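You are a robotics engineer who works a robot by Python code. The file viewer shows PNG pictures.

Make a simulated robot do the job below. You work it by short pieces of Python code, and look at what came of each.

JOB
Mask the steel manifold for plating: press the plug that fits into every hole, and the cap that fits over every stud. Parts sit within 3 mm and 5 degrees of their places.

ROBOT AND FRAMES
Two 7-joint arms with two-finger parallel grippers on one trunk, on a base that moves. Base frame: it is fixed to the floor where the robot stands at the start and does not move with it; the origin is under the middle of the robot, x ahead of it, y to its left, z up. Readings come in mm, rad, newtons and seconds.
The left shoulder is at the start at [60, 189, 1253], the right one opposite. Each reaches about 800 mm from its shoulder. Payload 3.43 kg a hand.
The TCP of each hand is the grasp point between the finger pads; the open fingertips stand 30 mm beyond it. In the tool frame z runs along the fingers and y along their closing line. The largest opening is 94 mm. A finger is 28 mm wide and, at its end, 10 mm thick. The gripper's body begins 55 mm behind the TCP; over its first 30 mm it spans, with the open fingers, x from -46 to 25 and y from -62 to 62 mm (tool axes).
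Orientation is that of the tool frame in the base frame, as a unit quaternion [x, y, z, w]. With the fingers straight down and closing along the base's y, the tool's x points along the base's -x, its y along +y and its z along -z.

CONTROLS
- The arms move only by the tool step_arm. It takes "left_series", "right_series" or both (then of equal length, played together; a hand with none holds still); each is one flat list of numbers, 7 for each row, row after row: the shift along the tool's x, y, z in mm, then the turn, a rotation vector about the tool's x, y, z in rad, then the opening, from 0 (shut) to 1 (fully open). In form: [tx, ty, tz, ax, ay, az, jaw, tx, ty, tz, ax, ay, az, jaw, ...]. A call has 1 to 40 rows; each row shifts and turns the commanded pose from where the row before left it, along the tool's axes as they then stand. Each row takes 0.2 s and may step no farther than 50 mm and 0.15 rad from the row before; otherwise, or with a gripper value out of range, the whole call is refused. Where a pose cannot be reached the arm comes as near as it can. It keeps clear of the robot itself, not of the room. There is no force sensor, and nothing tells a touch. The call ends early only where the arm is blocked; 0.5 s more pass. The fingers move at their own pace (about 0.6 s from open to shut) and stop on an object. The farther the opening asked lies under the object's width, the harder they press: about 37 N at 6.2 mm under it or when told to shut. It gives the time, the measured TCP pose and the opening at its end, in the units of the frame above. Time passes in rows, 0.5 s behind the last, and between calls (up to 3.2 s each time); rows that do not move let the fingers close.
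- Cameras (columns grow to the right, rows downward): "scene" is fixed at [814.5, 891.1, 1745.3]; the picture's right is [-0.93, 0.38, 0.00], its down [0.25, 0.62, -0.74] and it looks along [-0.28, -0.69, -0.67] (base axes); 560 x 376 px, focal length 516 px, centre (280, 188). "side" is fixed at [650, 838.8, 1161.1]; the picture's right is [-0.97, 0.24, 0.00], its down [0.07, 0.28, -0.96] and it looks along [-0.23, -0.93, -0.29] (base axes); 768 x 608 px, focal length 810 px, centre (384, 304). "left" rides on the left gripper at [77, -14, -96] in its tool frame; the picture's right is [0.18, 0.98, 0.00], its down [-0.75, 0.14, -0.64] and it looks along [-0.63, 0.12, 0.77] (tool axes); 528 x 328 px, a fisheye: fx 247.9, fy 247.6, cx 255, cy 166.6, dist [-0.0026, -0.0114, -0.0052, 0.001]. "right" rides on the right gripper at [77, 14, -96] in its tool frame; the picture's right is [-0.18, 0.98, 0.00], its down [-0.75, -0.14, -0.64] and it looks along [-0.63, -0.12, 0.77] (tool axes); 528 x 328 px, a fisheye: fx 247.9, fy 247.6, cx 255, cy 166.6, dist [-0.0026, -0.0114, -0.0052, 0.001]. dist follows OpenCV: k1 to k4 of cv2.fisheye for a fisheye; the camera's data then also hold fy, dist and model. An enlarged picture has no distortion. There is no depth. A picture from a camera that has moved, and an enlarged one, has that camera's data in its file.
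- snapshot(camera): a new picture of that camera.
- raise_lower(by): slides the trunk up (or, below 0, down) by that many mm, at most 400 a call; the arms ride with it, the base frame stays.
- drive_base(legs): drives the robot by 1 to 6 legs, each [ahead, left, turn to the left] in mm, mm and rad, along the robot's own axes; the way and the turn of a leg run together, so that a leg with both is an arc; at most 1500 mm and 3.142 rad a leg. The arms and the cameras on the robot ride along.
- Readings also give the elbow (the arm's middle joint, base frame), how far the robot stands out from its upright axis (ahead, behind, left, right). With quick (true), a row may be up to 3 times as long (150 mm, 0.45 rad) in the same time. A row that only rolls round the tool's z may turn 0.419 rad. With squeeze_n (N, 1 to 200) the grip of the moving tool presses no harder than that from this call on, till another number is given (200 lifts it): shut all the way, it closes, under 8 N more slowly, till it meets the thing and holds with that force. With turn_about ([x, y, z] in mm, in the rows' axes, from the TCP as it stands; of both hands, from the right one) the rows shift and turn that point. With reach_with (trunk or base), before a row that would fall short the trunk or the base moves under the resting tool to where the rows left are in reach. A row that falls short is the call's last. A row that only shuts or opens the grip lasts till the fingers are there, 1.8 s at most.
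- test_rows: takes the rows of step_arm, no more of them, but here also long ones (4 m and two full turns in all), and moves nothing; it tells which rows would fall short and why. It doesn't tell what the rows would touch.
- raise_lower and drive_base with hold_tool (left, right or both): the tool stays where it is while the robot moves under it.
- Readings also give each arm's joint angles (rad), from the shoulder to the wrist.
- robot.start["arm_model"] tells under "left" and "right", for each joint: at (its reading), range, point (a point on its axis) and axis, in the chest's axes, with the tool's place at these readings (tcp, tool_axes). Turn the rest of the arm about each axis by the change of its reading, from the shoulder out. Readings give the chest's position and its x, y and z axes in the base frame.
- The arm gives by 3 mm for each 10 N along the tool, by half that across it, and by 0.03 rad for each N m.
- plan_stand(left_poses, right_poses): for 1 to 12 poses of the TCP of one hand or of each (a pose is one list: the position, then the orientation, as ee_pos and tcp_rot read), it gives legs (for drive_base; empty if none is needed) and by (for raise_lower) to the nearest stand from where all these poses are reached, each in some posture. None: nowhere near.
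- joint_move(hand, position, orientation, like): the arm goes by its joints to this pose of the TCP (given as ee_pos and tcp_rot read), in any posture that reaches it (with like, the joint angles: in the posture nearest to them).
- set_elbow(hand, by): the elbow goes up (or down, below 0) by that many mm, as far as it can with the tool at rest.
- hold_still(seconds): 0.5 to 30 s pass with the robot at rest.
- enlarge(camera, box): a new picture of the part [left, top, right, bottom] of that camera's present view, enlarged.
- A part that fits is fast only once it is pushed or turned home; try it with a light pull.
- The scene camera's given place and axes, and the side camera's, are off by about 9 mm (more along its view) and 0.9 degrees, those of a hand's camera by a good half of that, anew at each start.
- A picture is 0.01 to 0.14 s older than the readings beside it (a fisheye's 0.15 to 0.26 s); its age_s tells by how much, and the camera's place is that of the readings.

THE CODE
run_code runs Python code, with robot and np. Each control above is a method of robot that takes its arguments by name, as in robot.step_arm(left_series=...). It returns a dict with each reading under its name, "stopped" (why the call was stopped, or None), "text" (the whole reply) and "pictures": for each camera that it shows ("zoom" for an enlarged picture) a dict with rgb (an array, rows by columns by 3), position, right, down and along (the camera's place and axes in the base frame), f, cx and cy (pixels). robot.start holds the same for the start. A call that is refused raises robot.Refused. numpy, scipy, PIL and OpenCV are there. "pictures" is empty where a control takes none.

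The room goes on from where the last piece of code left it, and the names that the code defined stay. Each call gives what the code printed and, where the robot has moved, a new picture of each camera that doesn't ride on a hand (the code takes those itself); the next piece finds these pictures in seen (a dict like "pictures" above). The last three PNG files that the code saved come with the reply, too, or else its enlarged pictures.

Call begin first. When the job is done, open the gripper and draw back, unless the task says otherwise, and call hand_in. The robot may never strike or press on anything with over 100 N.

Request:
begin()

```text
The code runs in /workdir/runs/start0.
time_s: 0.0
left_ee_pos: [381.5, 163.4, 1132.6]
left_tcp_rot: [-0.001, 1.0, 0.0, 0.0]
left_gripper_width: 94.0
left_joint angles: [-0.079, 0.182, 0.288, 2.037, 0.0, 0.635, 0.077]
left_elbow: [191.2, 180.2, 1533.7]
right_ee_pos: [321.6, -138.2, 1063.6]
right_tcp_rot: [0.001, 1.0, -0.001, -0.001]
right_gripper_width: 93.9
right_joint angles: [-0.192, 0.019, 0.7, 2.046, 0.0, 0.377, 0.192]
right_elbow: [188.9, -161.9, 1507.1]
trunk travel left (down, up): [-825.0, 165.0]
robot x, y, heading: [1.0, 0.7, 0.003]
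stands out: [426.0, 230.0, 259.0, 266.0]
chest position: [0.7, 0.2, 1251.6]
chest axes: [[1.0, 0.0, -0.0011], [0.0, 1.0, -0.0001], [0.0011, 0.0001, 1.0]]
at 0 s; pictures: scene, side
```

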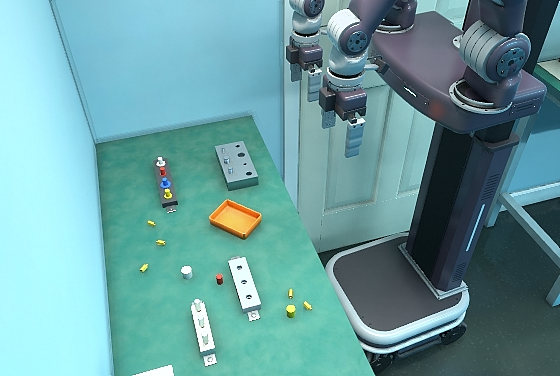

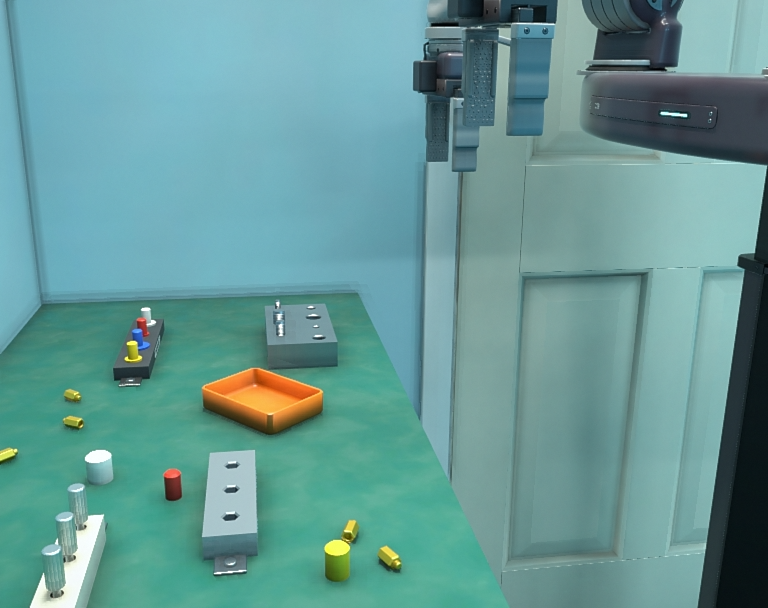

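```python
print(robot.start.keys())
for k,v in robot.start.items():
    if k not in('pictures',): print(k, v)
for c,p in robot.start['pictures'].items():
    print(c,{k:v for k,v in p.items() if k!='rgb'})
r=robot.enlarge(camera='side',box=[240,280,360,380])
r2=robot.enlarge(camera='side',box=[85,290,205,400])
r3=robot.enlarge(camera='scene',box=[130,125,290,245])
print({k:v for k,v in r['pictures']['zoom'].items() if k!='rgb'}, r['pictures']['zoom']['rgb'].shape)
```

```text
dict_keys(['stopped', 'text', 'time_s', 'left_ee_pos', 'left_tcp_rot', 'left_gripper_width', 'left_joint angles', 'left_elbow', 'right_ee_pos', 'right_tcp_rot', 'right_gripper_width', 'right_joint angles', 'right_elbow', 'trunk travel left (down, up)', 'robot x, y, heading', 'stands out', 'chest position', 'chest axes', 'pictures', 'arm_model'])
stopped None
text time_s: 0.0
left_ee_pos: [381.5, 163.4, 1132.6]
left_tcp_rot: [-0.001, 1.0, 0.0, 0.0]
left_gripper_width: 94.0
left_joint angles: [-0.079, 0.182, 0.288, 2.037, 0.0, 0.635, 0.077]
left_elbow: [191.2, 180.2, 1533.7]
right_ee_pos: [321.6, -138.2, 1063.6]
right_tcp_rot: [0.001, 1.0, -0.001, -0.001]
right_gripper_width: 93.9
right_joint angles: [-0.192, 0.019, 0.7, 2.046, 0.0, 0.377, 0.192]
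right_elbow: [188.9, -161.9, 1507.1]
trunk travel left (down, up): [-825.0, 165.0]
robot x, y, heading: [1.0, 0.7, 0.003]
stands out: [426.0, 230.0, 259.0, 266.0]
chest position: [0.7, 0.2, 1251.6]
chest axes: [[1.0, 0.0, -0.0011], [0.0, 1.0, -0.0001], [0.0011, 0.0001, 1.0]]
time_s 0.0
left_ee_pos [381.5, 163.4, 1132.6]
left_tcp_rot [-0.001, 1.0, 0.0, 0.0]
left_gripper_width 94.0
left_joint angles [-0.079, 0.182, 0.288, 2.037, 0.0, 0.635, 0.077]
left_elbow [191.2, 180.2, 1533.7]
right_ee_pos [321.6, -138.2, 1063.6]
right_tcp_rot [0.001, 1.0, -0.001, -0.001]
right_gripper_width 93.9
right_joint angles [-0.192, 0.019, 0.7, 2.046, 0.0, 0.377, 0.192]
right_elbow [188.9, -161.9, 1507.1]
trunk travel left (down, up) [-825.0, 165.0]
robot x, y, heading [1.0, 0.7, 0.003]
stands out [426.0, 230.0, 259.0, 266.0]
chest position [0.7, 0.2, 1251.6]
chest axes [[1.0, 0.0, -0.0011], [0.0, 1.0, -0.0001], [0.0011, 0.0001, 1.0]]
arm_model {'left': {'at': [-0.07767, 0.18082, 0.28815, 2.03662, 0.0007, 0.63495, 0.07697], 'range': [[-2.25147, 2.25147], [-0.31416, 2.70526], [-0.45379, 1.65806], [0.03491, 2.56563], [-2.86234, 2.86234], [-2.00713, 0.95993], [-3.00197, 3.00197]], 'point': [[58.8, 188.7, -99.5], [58.6, 188.7, 0.5], [86.9, 186.5, 156.7], [189.2, 178.5, 282.7], [268.3, 172.4, 233.8], [377.4, 163.9, 86.0], [377.5, 163.9, 16.0]], 'axis': [[-0.0011, -0.0001, 1.0], [0.0776, 0.997, 0.0002], [0.0776, 0.997, 0.0002], [0.0776, 0.997, 0.0002], [-0.5931, 0.046, 0.8038], [0.0771, 0.997, -0.0002], [-0.0021, 0.0004, 1.0]], 'slides': [False, False, False, False, False, False, False], 'tcp': [377.8, 163.8, -119.0], 'tool_axes': [[-1.0, 0.0001, -0.0021], [0.0001, 1.0, -0.0004], [0.0021, -0.0004, -1.0]]}, 'right': {'at': [-0.19181, 0.01902, 0.69953, 2.04587, -0.00017, 0.37699, 0.19199], 'range': [[-2.25147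, 2.25147], [-0.31416, 2.70526], [-0.45379, 1.65806], [0.03491, 2.56563], [-2.86234, 2.86234], [-2.00713, 0.95993], [-3.00197, 3.00197]], 'point': [[58.8, -188.9, -99.5], [58.6, -188.9, 0.5], [61.4, -188.4, 159.2], [189.6, -163.5, 256.0], [252.6, -151.2, 188.4], [319.3, -138.3, 17.4], [319.3, -138.3, -52.6]], 'axis': [[0.0011, 0.0001, -1.0], [-0.1906, 0.9817, -0.0001], [-0.1906, 0.9817, -0.0001], [-0.1906, 0.9817, -0.0001], [0.3625, 0.0703, -0.9293], [-0.1908, 0.9816, -0.0002], [0.0012, 0.0, -1.0]], 'slides': [False, False, False, False, False, False, False], 'tcp': [319.5, -138.3, -187.6], 'tool_axes': [[-1.0, 0.0001, -0.0012], [0.0001, 1.0, 0.0], [0.0012, 0.0, -1.0]]}}
scene {'position': array([ 814.5,  891.1, 1745.3]), 'right': array([-0.9267,  0.3758,  0.    ]), 'down': array([ 0.2523,  0.6222, -0.7411]), 'along': array([-0.2785, -0.6868, -0.6714]), 'f': 516.5, 'cx': 280.0, 'cy': 188.0, 'age_s': 0.07}
right {'position': array([ 244.2, -123.4, 1159.5]), 'right': array([1.832e-01, 9.831e-01, 2.000e-04]), 'down': array([ 0.7543, -0.1406,  0.6413]), 'along': array([ 0.6305, -0.1173, -0.7673]), 'f': 247.9, 'cx': 255.0, 'cy': 166.6, 'fy': 247.6, 'dist': array([-0.0026, -0.0114, -0.0052,  0.001 ]), 'model': 'fisheye', 'age_s': 0.23}
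left {'position': array([ 303.7,  150.1, 1228.9]), 'right': array([-0.185 ,  0.9827, -0.001 ]), 'down': array([0.7538, 0.1425, 0.6416]), 'along': array([ 0.6306,  0.1179, -0.7671]), 'f': 247.9, 'cx': 255.0, 'cy': 166.6, 'fy': 247.6, 'dist': array([-0.0026, -0.0114, -0.0052,  0.001 ]), 'model': 'fisheye', 'age_s': 0.184}
side {'position': array([ 650. ,  838.8, 1161.1]), 'right': array([-0.9709,  0.2394,  0.    ]), 'down': array([ 0.0685,  0.2777, -0.9582]), 'along': array([-0.2294, -0.9304, -0.286 ]), 'f': 810.3, 'cx': 384.0, 'cy': 304.0, 'age_s': 0.108}
{'position': array([ 650. ,  838.8, 1161.1]), 'right': array([-0.9709,  0.2394,  0.    ]), 'down': array([ 0.0685,  0.2777, -0.9582]), 'along': array([-0.2294, -0.9304, -0.286 ]), 'f': 4926.4, 'cx': 894.7, 'cy': 145.9, 'age_s': 0.108} (608, 768, 3)
at 0 s; pictures: 002_zoom.png, 003_zoom.png, 004_zoom.png
```

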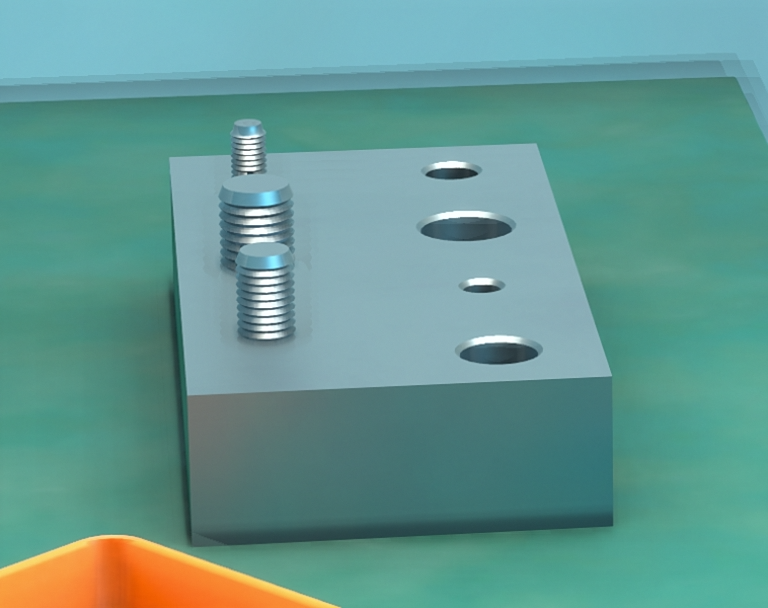

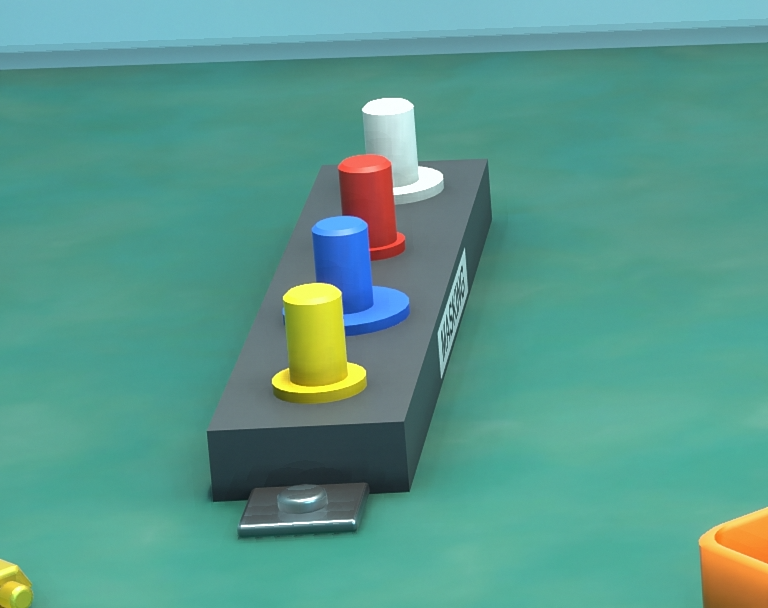

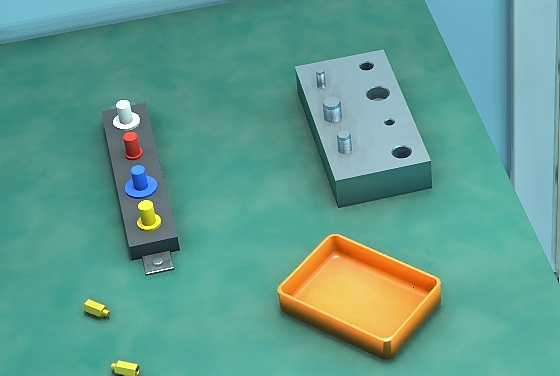

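```python
r=robot.enlarge(camera='side',box=[60,420,220,540])
r2=robot.enlarge(camera='side',box=[290,500,420,600])
r3=robot.enlarge(camera='scene',box=[110,230,330,376])
```

```text
at 0 s; pictures: 005_zoom.png, 006_zoom.png, 007_zoom.png
```

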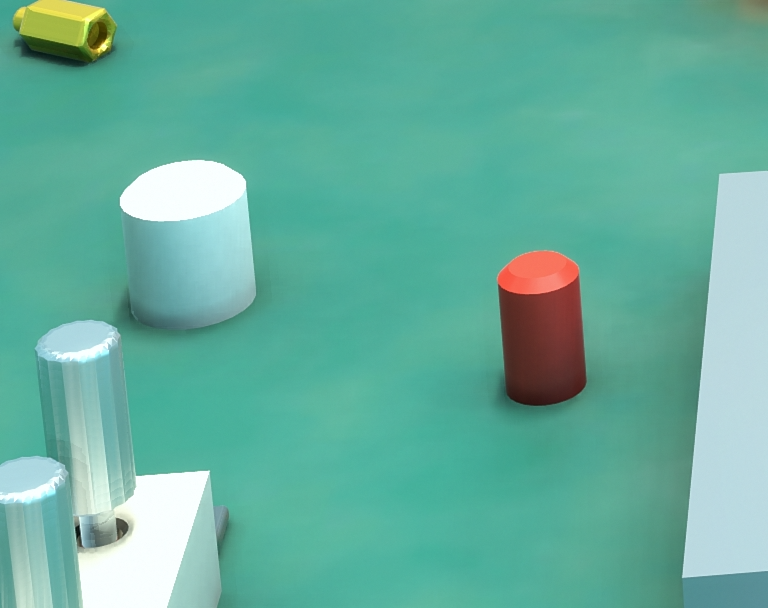

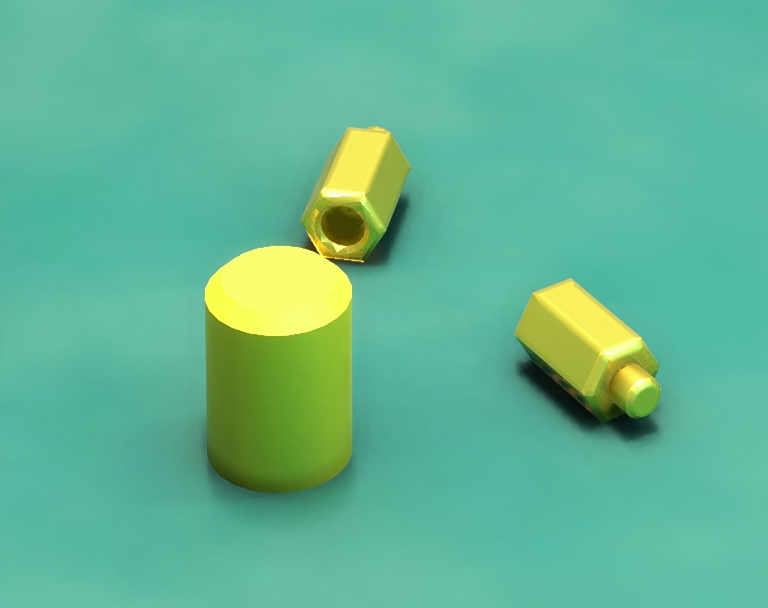

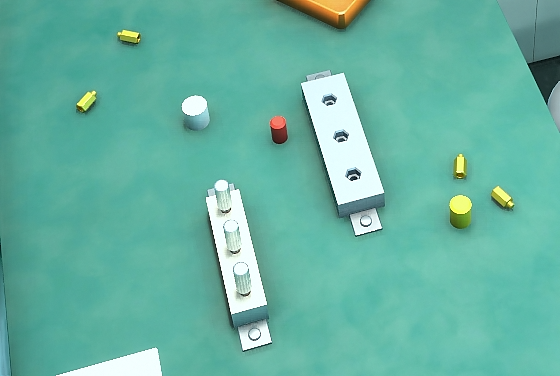

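```python
import cv2, time
from PIL import Image
from scipy.spatial.transform import Rotation as Rot
np.set_printoptions(precision=2,suppress=True,linewidth=150)
def ray(c,u,v):
    x=(u-c['cx'])/c['f']; y=(v-c['cy'])/c.get('fy',c['f'])
    if c.get('model')=='fisheye':
        p=cv2.fisheye.undistortPoints(np.array([[[x,y]]],float),np.eye(3),np.array(c['dist'],float))[0,0]; x,y=p
    d=np.array(c['along'])+x*np.array(c['right'])+y*np.array(c['down'])
    return np.array(c['position'],float), d/np.linalg.norm(d)
def proj(c,P):
    d=np.array(P,float)-c['position']; X=d@c['right'];Y=d@c['down'];Z=d@c['along']
    x,y=X/Z,Y/Z
    if c.get('model')=='fisheye':
        r=np.hypot(x,y); th=np.arctan2(np.hypot(X,Y),Z); k=c['dist']; td=th*(1+k[0]*th**2+k[1]*th**4+k[2]*th**6+k[3]*th**8)
        x=X/np.hypot(X,Y)*td; y=Y/np.hypot(X,Y)*td
    return np.array([c['cx']+c['f']*x,c['cy']+c.get('fy',c['f'])*y])
def tri(obs):
    A=np.zeros((3,3));b=np.zeros(3);L=[]
    for c,u,v in obs:
        o,d=ray(c,u,v); M=np.eye(3)-np.outer(d,d); A+=M;b+=M@o;L.append((o,M))
    P=np.linalg.solve(A,b)
    return P,[round(float(np.linalg.norm(M@(P-o))),1) for o,M in L]
def onz(c,u,v,z):
    o,d=ray(c,u,v); return o+d*(z-o[2])/d[2]
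S=robot.start['pictures']; sc=S['scene']; sd=S['side']
pts={'hole near':((244.5,163.7),(318.5,337)),'hole far':((234.5,146),(311.5,307.5)),'yplug top':((168,189),(132,343)),'wplug top':((160,158.5),(146,309)),
'wcap top':((186,268),(98,455)),'rcap top':((219.3,276.5),(172.5,473)),'ycap top':((290.5,307.5),(337,546)),'man corner':((258,177),(336.5,341)),'man corner bot':((258,184),(337,365.5))}
for k,(a,b) in pts.items(): print(k,*tri([(sc,*a),(sd,*b)]))
for n in('left','right'): Image.fromarray(S[n]['rgb']).resize((1056,656)).save(n+'.png')
```

```text
hole near [ 480.8  -212.06  798.03] [3.4, 3.4]
hole far [ 484.54 -274.48  821.04] [1.1, 1.1]
yplug top [ 717.75 -142.45  835.21] [7.7, 7.7]
wplug top [ 707.64 -274.49  837.56] [5.2, 5.2]
wcap top [737.69 115.8  815.55] [7.3, 7.3]
rcap top [672.38 164.26 812.81] [5.6, 5.6]
ycap top [549.43 290.01 797.58] [3.5, 3.5]
man corner [ 474.18 -113.86  824.62] [2.7, 2.7]
man corner bot [ 471.01 -127.33  786.54] [3.4, 3.4]
at 0 s; pictures: left.png, right.png
```

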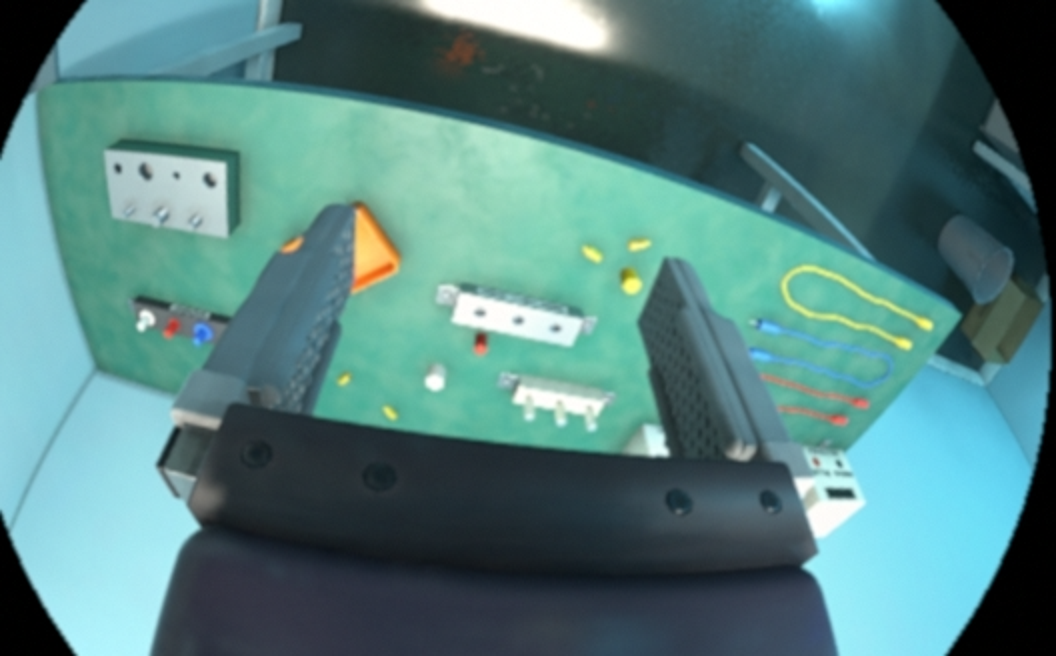

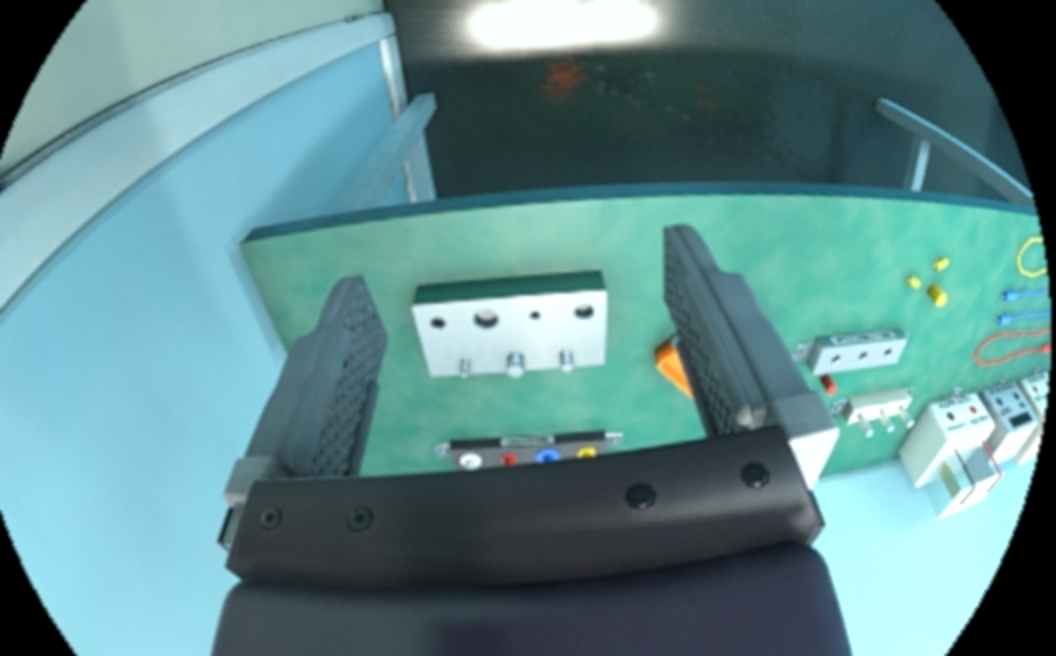

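```python
R_=S['right'];L_=S['left']
for k,(a,b) in {'hole+y':((584,311),(210,180)),'hole big':((486,318),(145,171)),'hole -y':((438,322),(118,168)),'rcap':((826,380),(481,348)),'ycap':((939,297),(631,283)),'wplug':((470,461),(146,320)),'tablecorner':((243,240),(40,92))}.items():
    print(k,*tri([(R_,a[0]/2,a[1]/2),(L_,b[0]/2,b[1]/2)]))
print('edge',onz(R_,264,100,780),onz(R_,400,100,780),onz(L_,264,72,780))
D=[0,1,0,0]
rp=[[717,-140,850,*D],[707,-275,850,*D],[707,-275,930,*D],[480,-130,850,*D],[480,-290,850,*D],[480,-290,930,*D]]
lp=[[738,116,820,*D],[672,164,820,*D],[549,290,820,*D],[540,-280,860,*D],[540,-280,930,*D]]
print(robot.plan_stand(right_poses=rp)['text'])
print(robot.plan_stand(right_poses=rp,left_poses=lp)['text'])
print(robot.plan_stand(right_poses=rp+lp)['text'])
```

```text
hole+y [ 498.53 -107.43  831.28] [2.4, 2.4]
hole big [ 489.56 -189.02  834.11] [1.7, 1.7]
hole -y [ 486.88 -230.08  833.26] [1.7, 1.7]
rcap [684.26 187.25 799.81] [0.3, 0.3]
ycap [560.28 322.95 813.94] [4.3, 4.3]
wplug [ 707.52 -257.37  818.98] [0.6, 0.6]
tablecorner [ 392.83 -402.91  793.43] [3.1, 3.1]
edge [ 416.72 -140.24  780.  ] [447.19 111.69 780.  ] [443.93 193.07 780.  ]
legs: [[225.0, 0.0, 0.0]]
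by: 0.0
legs: [[225.0, 0.0, 0.0], [0.0, 0.0, -0.524]]
by: -100.0
legs: [[300.0, 150.0, 0.0]]
by: 0.0
at 0 s; pictures: scene, side
```

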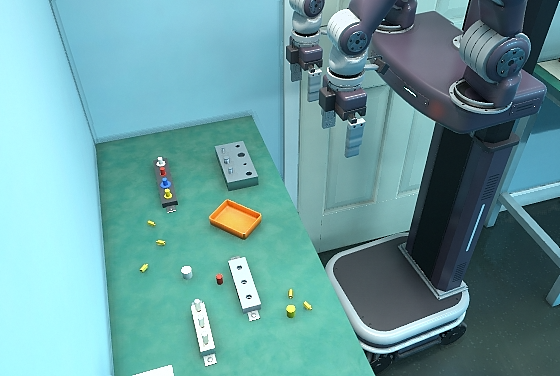

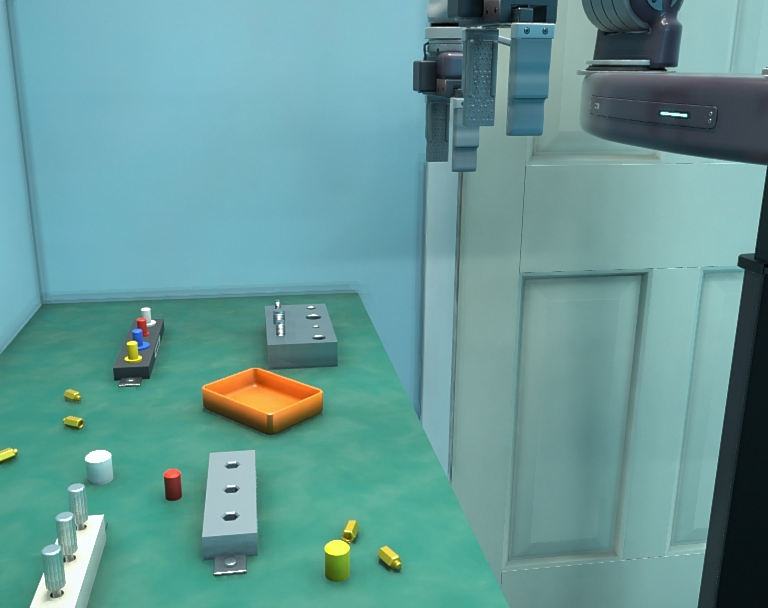

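```python
last={}
def upd(r):
    global last
    for k,v in r.items():
        if k not in('pictures','text'): last[k]=v
    if r.get('stopped'): print('STOPPED:',r['stopped'])
    return r
upd(robot.start)
def pose(h):
    return np.array(last[h+'_ee_pos'],float), Rot.from_quat(last[h+'_tcp_rot'])
r=upd(robot.drive_base(legs=[[225,0,0]]))
print(r['text'])
r=robot.snapshot(camera='right'); print(r.keys()); print(r['text'])
Image.fromarray(r['pictures']['right']['rgb']).resize((1056,656)).save('right.png')
```

```text
time_s: 2.2
left_ee_pos: [607.4, 164.0, 1131.5]
left_tcp_rot: [0.0, 1.0, 0.001, -0.001]
left_gripper_width: 94.0
left_joint angles: [-0.077, 0.182, 0.288, 2.035, 0.002, 0.639, 0.077]
left_elbow: [416.0, 179.7, 1533.2]
right_ee_pos: [548.8, -136.9, 1063.7]
right_tcp_rot: [0.001, 1.0, -0.001, -0.002]
right_gripper_width: 93.9
right_joint angles: [-0.19, 0.021, 0.7, 2.044, 0.0, 0.379, 0.19]
right_elbow: [418.9, -163.2, 1508.9]
trunk travel left (down, up): [-825.0, 165.0]
robot x, y, heading: [223.2, -1.3, -0.002]
stands out: [428.0, 242.0, 259.0, 265.0]
chest position: [227.2, -0.2, 1252.3]
chest axes: [[1.0, 0.0, -0.0024], [0.0, 1.0, -0.0001], [0.0024, 0.0001, 1.0]]
dict_keys(['stopped', 'text', 'taken', 'pictures'])
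taken
at 2 s; pictures: scene, side, right.png
```

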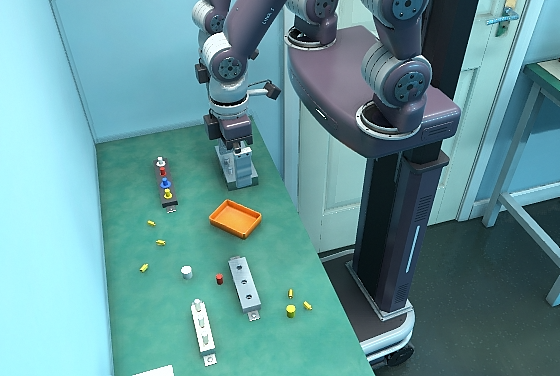

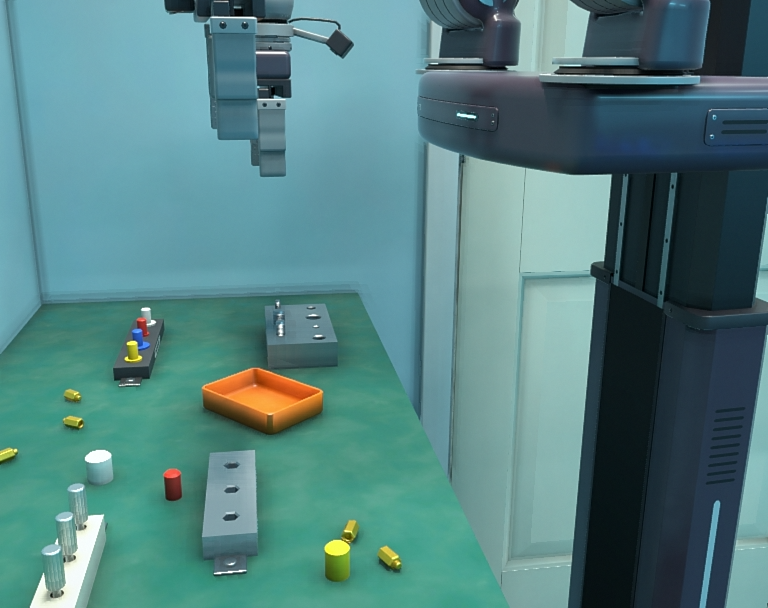

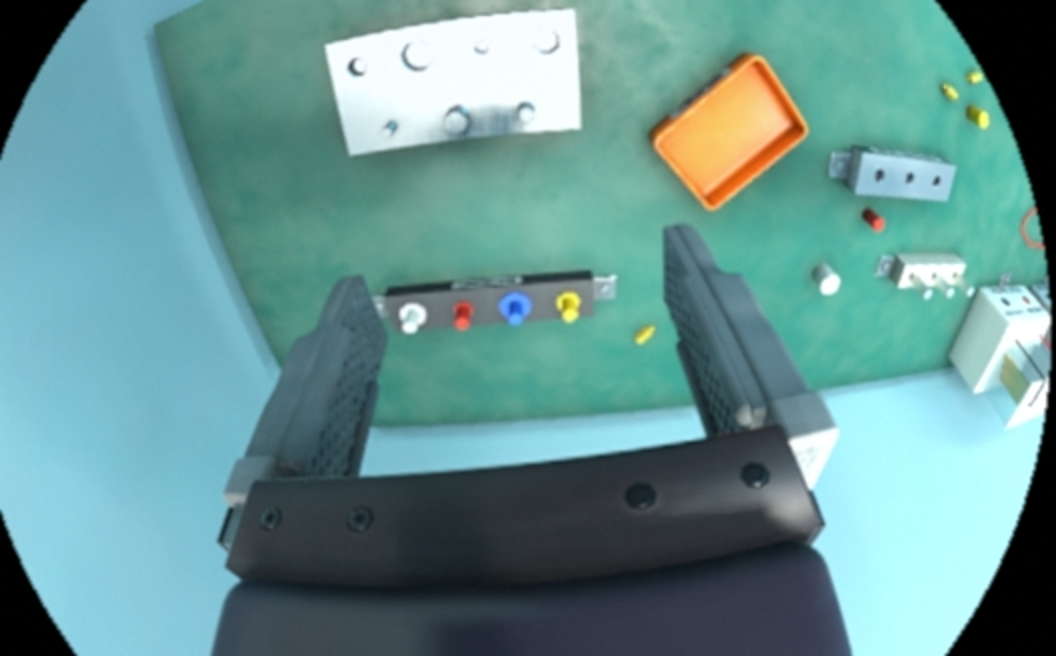

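```python
jawc={'left':1.0,'right':1.0}
def DR(yaw=0,tilt=0):
    # fingers down; yaw about base z (deg); tilt about tool y (deg)
    return Rot.from_euler('z',yaw,degrees=True)*Rot.from_quat([0,1,0,0])*Rot.from_euler('y',tilt,degrees=True)
def mkrows(p0,R0,p1,R1,jaw,step=35,astep=0.13,nmin=1):
    rv=(R0.inv()*R1).as_rotvec(); d=np.array(p1,float)-p0
    n=max(nmin,int(np.ceil(np.linalg.norm(d)/step)),int(np.ceil(np.linalg.norm(rv)/astep)))
    rows=[];Rc=R0
    for i in range(n):
        rows.append([*Rc.inv().apply(d/n),*(rv/n),jaw]); Rc=Rc*Rot.from_rotvec(rv/n)
    return rows
def send(h,rows,**kw):
    r=None
    for i in range(0,len(rows),40):
        r=upd(robot.step_arm(**{h+'_series':[float(x) for row in rows[i:i+40] for x in row]},**kw))
        if r.get('stopped'): break
    return r
def move(h,p=None,R=None,jaw=None,step=35,astep=0.13,quiet=False,**kw):
    p0,R0=pose(h)
    if p is None:p=p0
    if R is None:R=R0
    if jaw is not None: jawc[h]=jaw
    r=send(h,mkrows(p0,R0,p,R,jawc[h],step,astep),**kw)
    p2,R2=pose(h)
    if not quiet: print(h,'at',p2,'err',p2-np.array(p),'rot err',np.degrees((R2*R.inv()).as_rotvec()),'w',last[h+'_gripper_width'])
    return r
def test(h,p,R):
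    p0,R0=pose(h)
    return robot.test_rows(**{h+'_series':[float(x) for x in [*R0.inv().apply(np.array(p)-p0),*(R0.inv()*R).as_rotvec(),1]]})['text']
print(test('left',[520,400,1150],DR(0)))
for p,y in [([717,-140,850],0),([707,-260,850],0),([490,-110,860],0),([490,-240,860],0),([490,-240,860],90),([490,-240,860],-90),([490,-110,860],90),([490,-110,860],-90),([490,-110,860],180),([738,130,820],0)]:
    print(p,y,test('right',p,DR(y)))
```

```text
every row is in reach
[717, -140, 850] 0 every row is in reach
[707, -260, 850] 0 every row is in reach
[490, -110, 860] 0 every row is in reach
[490, -240, 860] 0 every row is in reach
[490, -240, 860] 90 every row is in reach
[490, -240, 860] -90 every row is in reach
[490, -110, 860] 90 every row is in reach
[490, -110, 860] -90 every row is in reach
[490, -110, 860] 180 every row is in reach
[738, 130, 820] 0 right hand would fall short: row 1 (row 1: joint 6 at its end (1 is at the shoulder); short by 5.0 mm and 0.0 rad; the last pose is in reach with the trunk moved by -50.0 mm; with reach_with the robot looks for a place from which the rows are in reach)
at 2 s; pictures: scene, side
```

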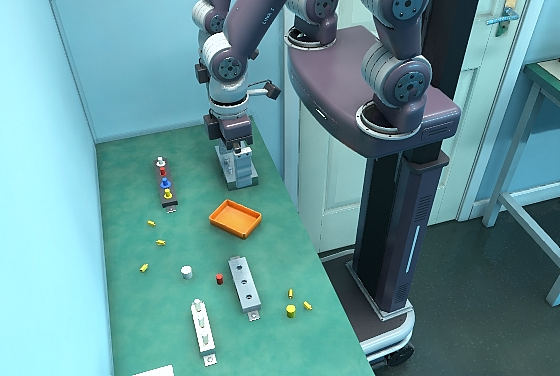

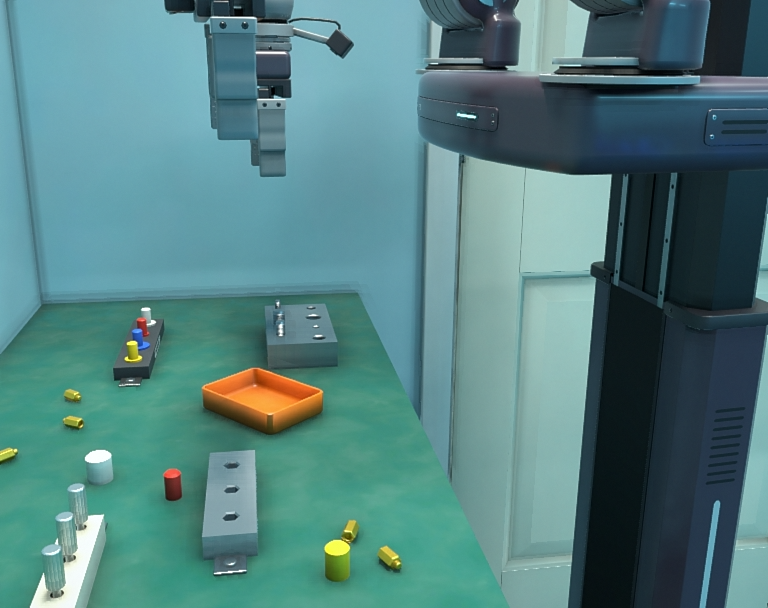

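```python
move('left',[490,410,1170],DR(0))
move('right',[490,-170,950],DR(0))
print(last['chest position'],last['right_joint angles'])
def snap(c):
    return robot.snapshot(camera=c)['pictures'][c]
def zoom(c,box):
    return robot.enlarge(camera=c,box=[int(round(b)) for b in box])['pictures']['zoom']
def save(p,name,s=1):
    im=Image.fromarray(p['rgb'] if isinstance(p,dict) else p)
    if s!=1: im=im.resize((int(im.width*s),int(im.height*s)),Image.BICUBIC)
    im.save(name+'.png')
p=snap('right'); save(p,'right',2)
z=zoom('right',[140,30,380,190]); save(z,'z1'); print({k:v for k,v in z.items() if k!='rgb'},z['rgb'].shape)
print({k:v for k,v in p.items() if k!='rgb'})
```

```text
left at [ 487.3  411.2 1170.5] err [-2.7  1.2  0.5] rot err [-0.34 -0.11  0.  ] w 94.0
right at [ 489.7 -171.2  948. ] err [-0.3 -1.2 -2. ] rot err [-0.23  0.11 -0.11] w 93.9
[226.2, 0.8, 1246.3] [-0.087, 0.024, 1.227, 1.873, -0.002, 0.019, 0.089]
{'position': array([ 411.5, -155.8, 1043.3]), 'right': array([ 0.18,  0.98, -0.  ]), 'down': array([ 0.75, -0.14,  0.64]), 'along': array([ 0.63, -0.12, -0.77]), 'f': 439.9, 'cx': 250.3, 'cy': 392.7, 'age_s': 0.24} (528, 528, 3)
{'position': array([ 411.5, -155.8, 1043.3]), 'right': array([ 0.18,  0.98, -0.  ]), 'down': array([ 0.75, -0.14,  0.64]), 'along': array([ 0.63, -0.12, -0.77]), 'f': 247.9, 'cx': 255.0, 'cy': 166.6, 'fy': 247.6, 'dist': array([-0.  , -0.01, -0.01,  0.  ]), 'model': 'fisheye', 'age_s': 0.24}
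at 6 s; pictures: scene, side, right.png, z1.png
```

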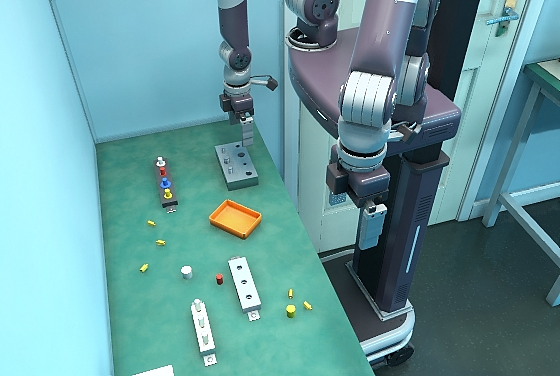

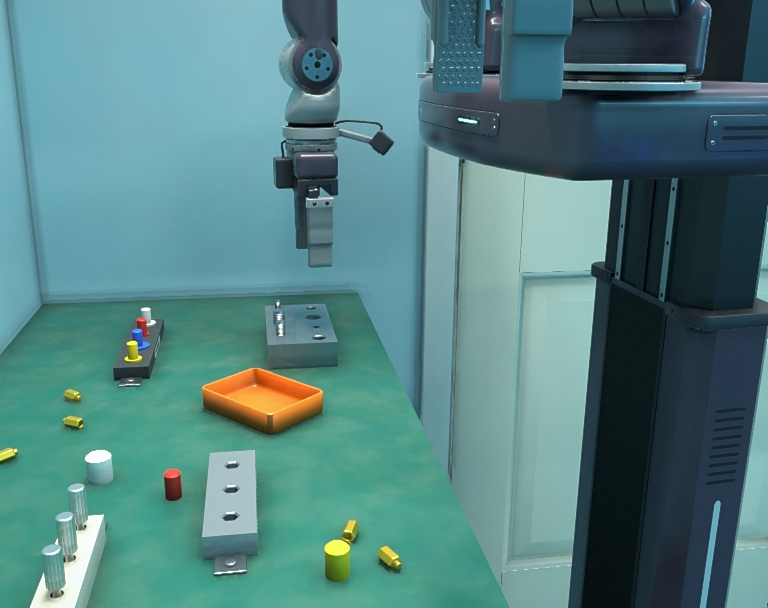

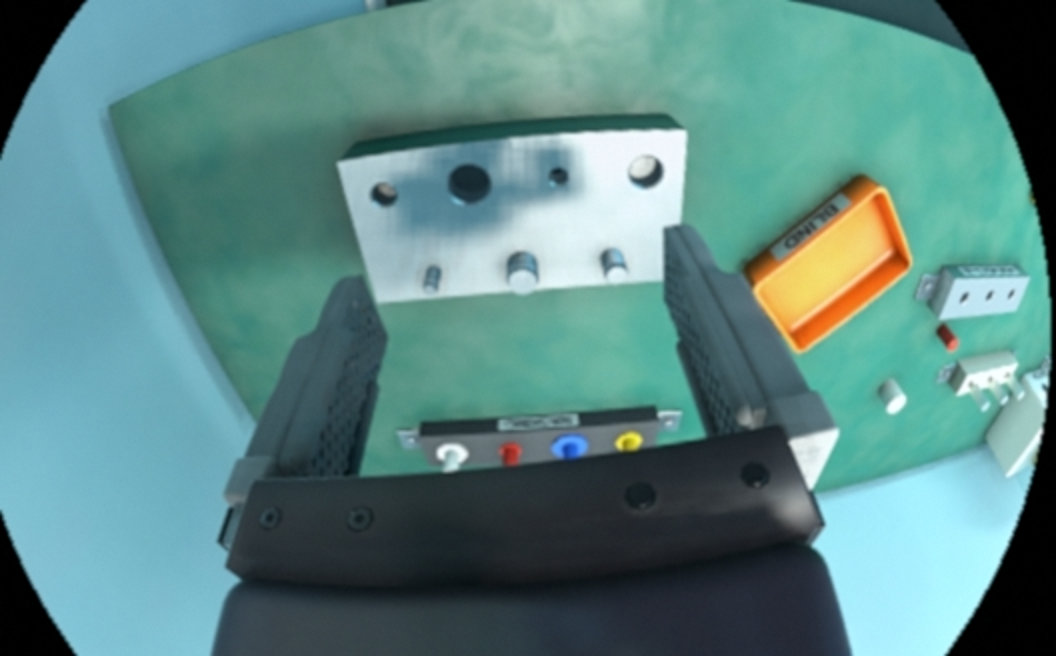

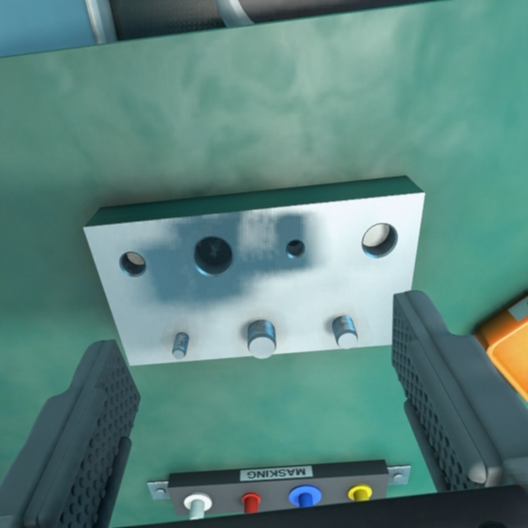

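```python
def zoom_at(c,cam,pts,margin=6,minsize=0):
    uv=np.array([proj(cam,P) for P in pts]); lo=uv.min(0)-margin; hi=uv.max(0)+margin
    ctr=(lo+hi)/2; hs=np.maximum((hi-lo)/2,minsize/2)
    W,H={'left':(528,328),'right':(528,328),'side':(768,608),'scene':(560,376)}[c]
    lo=np.clip(ctr-hs,0,[W,H]); hi=np.clip(ctr+hs,0,[W,H])
    return zoom(c,[*lo,*hi])
NOM={'right':dict(t=np.array([77,14,-96.]))}
def handcam(h):
    # nominal camera from the last readings
    p,R=pose(h); s=robot.start['pictures'][h]; p0=np.array(robot.start[h+'_ee_pos']); R0=Rot.from_quat(robot.start[h+'_tcp_rot'])
    c={k:v for k,v in s.items() if k!='rgb'}; Q=R*R0.inv()
    c['position']=p+Q.apply(s['position']-p0)
    for k in('right','down','along'): c[k]=Q.apply(s[k])
    return c
def view(h,pts,**kw):
    z=zoom_at(h,handcam(h),pts,**kw); z['tcp']=pose(h); z['hand']=h; return z
p=snap('right')
for uv in [(337,161),(686,129),(376,303),(670,280)]: print(onz(p,uv[0]/2,uv[1]/2,830))
MC=[[470,-255,830],[475,-80,830],[565,-260,830],[570,-85,830]]
V=[]
for (x,y,z,yaw) in [(520,-170,930,0),(520,-170,925,45),(520,-170,940,90),(520,-170,930,135),(560,-150,980,20),(530,-170,925,-45),(520,-170,940,-90),(520,-170,930,-135)]:
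    move('right',[x,y,z],DR(yaw),astep=0.14)
    upd(robot.hold_still(seconds=0.5))
    V.append(view('right',MC,margin=8))
save(np.vstack([np.hstack([cv2.resize(v['rgb'],(400,400)) for v in V[i:i+4]]) for i in (0,4)]),'m')
print([v['rgb'].shape for v in V])
```

```text
[ 469.46 -248.57  830.  ]
[483.28 -88.51 830.  ]
[ 552.25 -256.93  830.  ]
[566.24 -98.01 830.  ]
right at [ 518.5 -169.3  931.6] err [-1.5  0.7  1.6] rot err [-0.11  0.11 -0.11] w 93.9
right at [ 521.3 -169.7  923.8] err [ 1.3  0.3 -1.2] rot err [ 0.24 -0.27  0.54] w 93.9
right at [ 520.2 -169.3  938.9] err [ 0.2  0.7 -1.1] rot err [0.08 0.08 0.16] w 93.9
right at [ 521.7 -169.6  929.3] err [ 1.7  0.4 -0.7] rot err [ 0.04  0.11 -0.18] w 93.9
right at [ 558.9 -151.1  981.9] err [-1.1 -1.1  1.9] rot err [-0.07 -0.25 -0.08] w 93.9
right at [ 530.1 -169.4  924.1] err [ 0.1  0.6 -0.9] rot err [ 0.34  0.23 -0.03] w 93.9
right at [ 519.8 -169.3  940.6] err [-0.2  0.7  0.6] rot err [-0.08 -0.08 -0.  ] w 93.9
right at [ 520.3 -170.9  928.9] err [ 0.3 -0.9 -1.1] rot err [0.11 0.04 0.13] w 93.9
[(528, 528, 3), (528, 528, 3), (528, 528, 3), (528, 528, 3), (528, 528, 3), (528, 528, 3), (528, 528, 3), (528, 528, 3)]
at 25 s; pictures: scene, side, m.png
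```

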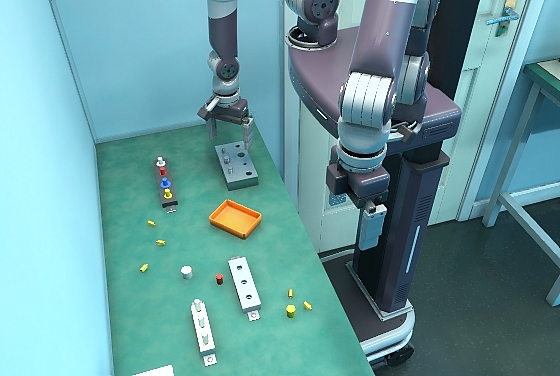

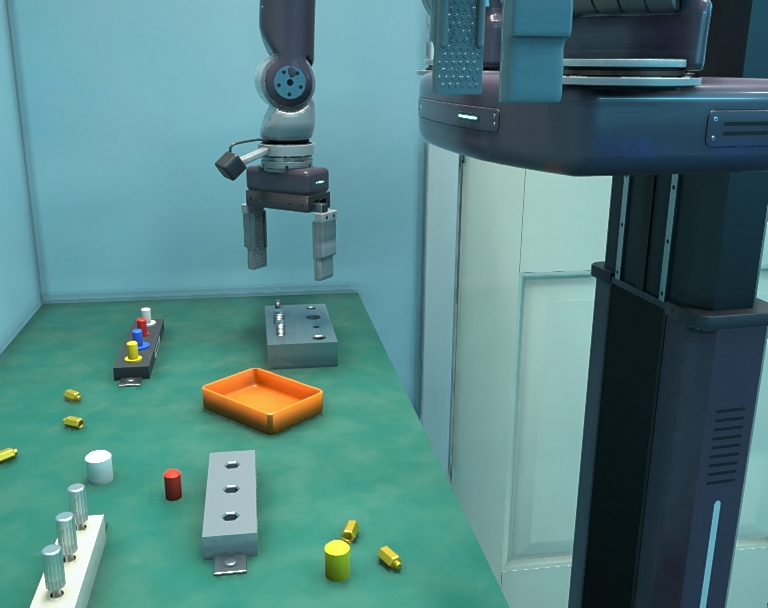

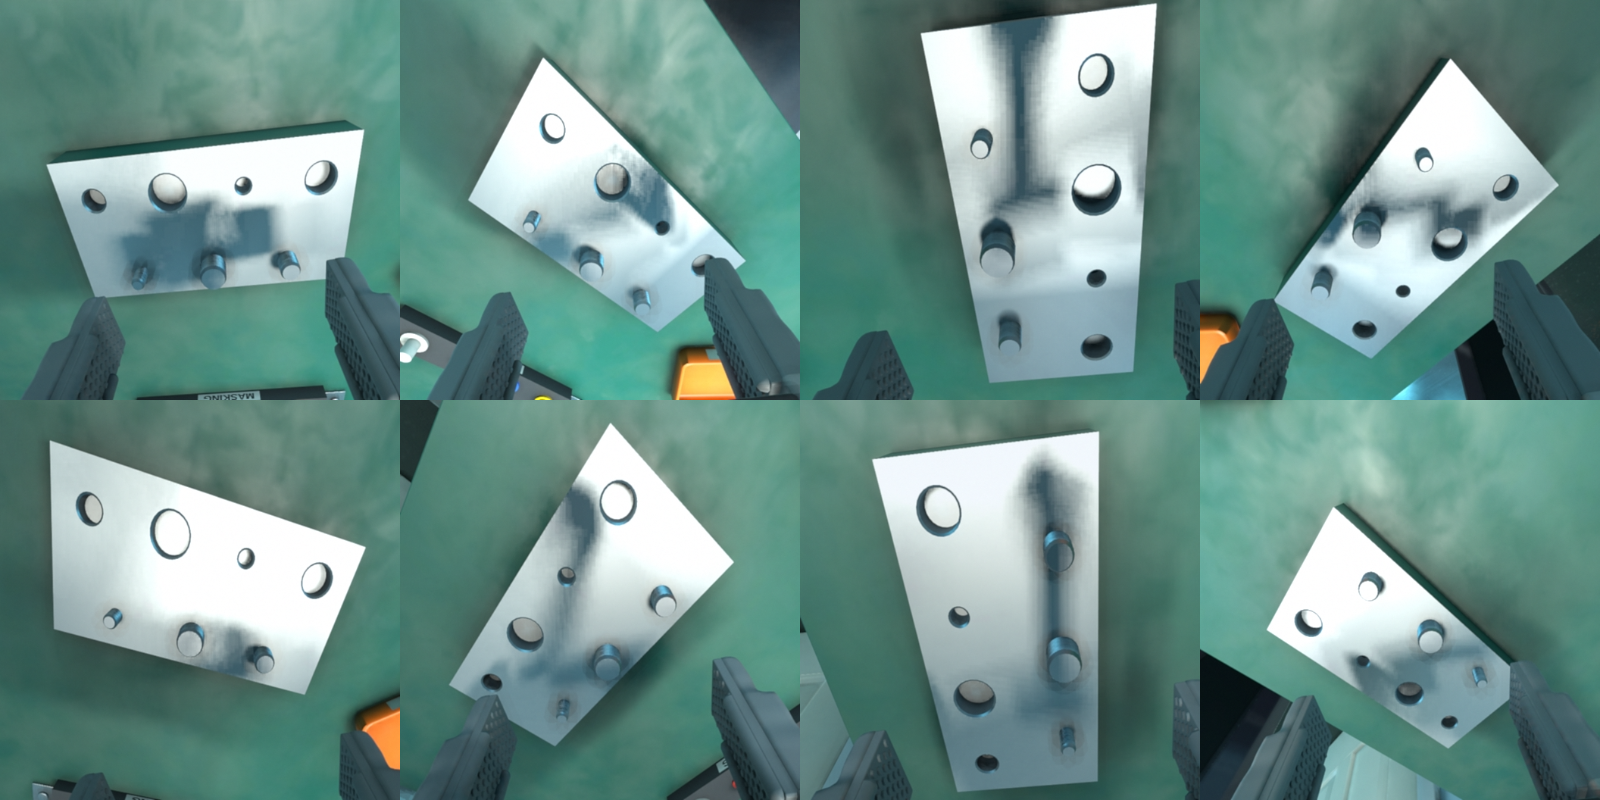

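```python
from scipy.optimize import least_squares
from scipy.ndimage import map_coordinates, gaussian_filter
cl=[{'A':(47,164),'B':(364,129),'D':(93,297)},{'A':(543,57),'D':(469,200),'C':(658,332),'B':(745,261)},{'D':(921,33),'A':(1157,3),'B':(1133,372),'C':(990,382)},
{'D':(1451,59),'A':(1558,185),'B':(1372,358),'C':(1275,299)},{'A':(50,440),'B':(365,547),'C':(304,695),'D':(54,629)},{'B':(611,423),'C':(734,562),'D':(555,746),'A':(449,684)},
{'B':(873,459),'C':(1098,432),'D':(1097,781),'A':(958,792)},{'C':(1334,506),'B':(1267,629),'A':(1448,748)}]
cl=[{k:(np.array(v)-[400*(i%4),400*(i//4)])*528/400 for k,v in d.items()} for i,d in enumerate(cl)]
def corr(v,cal,dp=np.zeros(6)):
    # camera of view v with mount correction cal (tool-frame shift mm, rotvec rad) and pose correction dp
    p,R=v['tcp']; c={k:v[k] for k in v if k not in('tcp',)}
    Q=Rot.from_rotvec(dp[3:]); W=Q*R*Rot.from_rotvec(cal[3:6])*R.inv()
    c['position']=p+dp[:3]+Q.apply(np.array(v['position'])-p+R.apply(cal[:3]))
    for k in('right','down','along'): c[k]=W.apply(v[k])
    c['tcp']=(p+dp[:3],Q*R)
    return c
def projN(c,P):
    d=np.atleast_2d(P)-c['position']; Z=d@c['along']
    return np.stack([c['cx']+c['f']*(d@c['right'])/Z,c['cy']+c['f']*(d@c['down'])/Z],-1)
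def mpt(m,u,v,h=0):
    a=m[3]; u=np.asarray(u,float);v=np.asarray(v,float)
    return np.stack([m[0]+np.cos(a)*u-np.sin(a)*v,m[1]+np.sin(a)*u+np.cos(a)*v,m[2]+h+0*u],-1)
sg={'A':(-1,-1),'B':(-1,1),'C':(1,1),'D':(1,-1)}
def res(x):
    cal=x[:6];m=x[6:12];out=[cal[:3]/4,cal[3:]/0.01]
    for i,v in enumerate(V):
        dp=x[12+6*i:18+6*i]; c=corr(v,cal,dp); out+=[dp[:3]/0.6,dp[3:]/0.002]
        for k,uv in cl[i].items(): out.append((projN(c,mpt(m,sg[k][0]*m[4]/2,sg[k][1]*m[5]/2))[0]-uv)/1.0)
    return np.concatenate(out)
x0=np.r_[np.zeros(6),518,-173,830,-0.08,83,160,np.zeros(48)]
s=least_squares(res,x0,x_scale='jac'); x=s.x
print('cal',x[:3],np.degrees(x[3:6]),'m',x[6:12],np.degrees(x[9]),'cost',s.cost)
print(np.c_[x[12:].reshape(-1,6)[:,:3],np.degrees(x[12:].reshape(-1,6)[:,3:])])
print(np.sqrt(np.diag(np.linalg.inv(s.jac.T@s.jac)))[:12])
```

```text
cal [10.8   0.87  0.02] [0.19 0.36 0.12] m [ 509.27 -171.55  825.69   -0.09   84.23  164.55] -5.158011776673742 cost 27.540544771261338
[[-0.53  0.08 -0.37  0.01  0.05  0.05]
 [-0.27 -0.12 -0.34 -0.    0.02 -0.04]
 [ 0.55 -0.   -0.72  0.   -0.06 -0.  ]
 [ 0.2  -0.05  1.38  0.03 -0.01  0.03]
 [ 0.16  0.26 -0.47  0.04 -0.03 -0.04]
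 [ 0.05 -0.15  0.54 -0.02  0.    0.02]
 [ 0.5   0.44 -0.16  0.05 -0.05 -0.04]
 [-0.67 -0.47  0.14 -0.04  0.05  0.02]]
[1.18 1.1  3.99 0.   0.   0.01 0.31 0.28 4.75 0.01 1.02 1.96]
at 25 s; pictures: none, as the robot has not moved
```

```python
def RR(yaw,ty=0,tx=0): return DR(yaw)*Rot.from_euler('yx',[ty,tx],degrees=True)
mf=x[6:12].copy(); cal=x[:6].copy()
MC=[mpt(mf,a*mf[4]/2,b*mf[5]/2) for a,b in sg.values()]
cand=[([515,-110,940],RR(-90,-28,0)),([515,-190,945],RR(-90,20,0)),([570,-170,945],RR(-90,0,25)),([500,-170,945],RR(-90,0,-20)),([560,-170,945],RR(0,22,0)),([520,-110,945],RR(0,0,-25)),([520,-215,945],RR(0,0,20))]
for p,R in cand: print(p,R.apply([0,0,1]),R.apply([77,14,-96])+p,test('right',p,R))
```

```text
[515, -110, 940] [ 0.   -0.47 -0.88] [529.     3.06 988.61] every row is in reach
[515, -190, 945] [-0.    0.34 -0.94] [ 529.   -150.48 1061.55] every row is in reach
[570, -170, 945] [-0.42 -0.   -0.91] [ 623.26  -93.   1026.09] every row is in reach
[500, -170, 945] [ 0.34  0.   -0.94] [ 480.32  -93.   1040.  ] every row is in reach
[560, -170, 945] [-0.37  0.   -0.93] [ 524.57 -156.   1062.85] every row is in reach
[520, -110, 945] [ 0.    0.42 -0.91] [ 443.   -137.88 1037.92] every row is in reach
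[520, -215, 945] [ 0.   -0.34 -0.94] [ 443.   -169.01 1030.42] every row is in reach
at 25 s; pictures: scene, side
```

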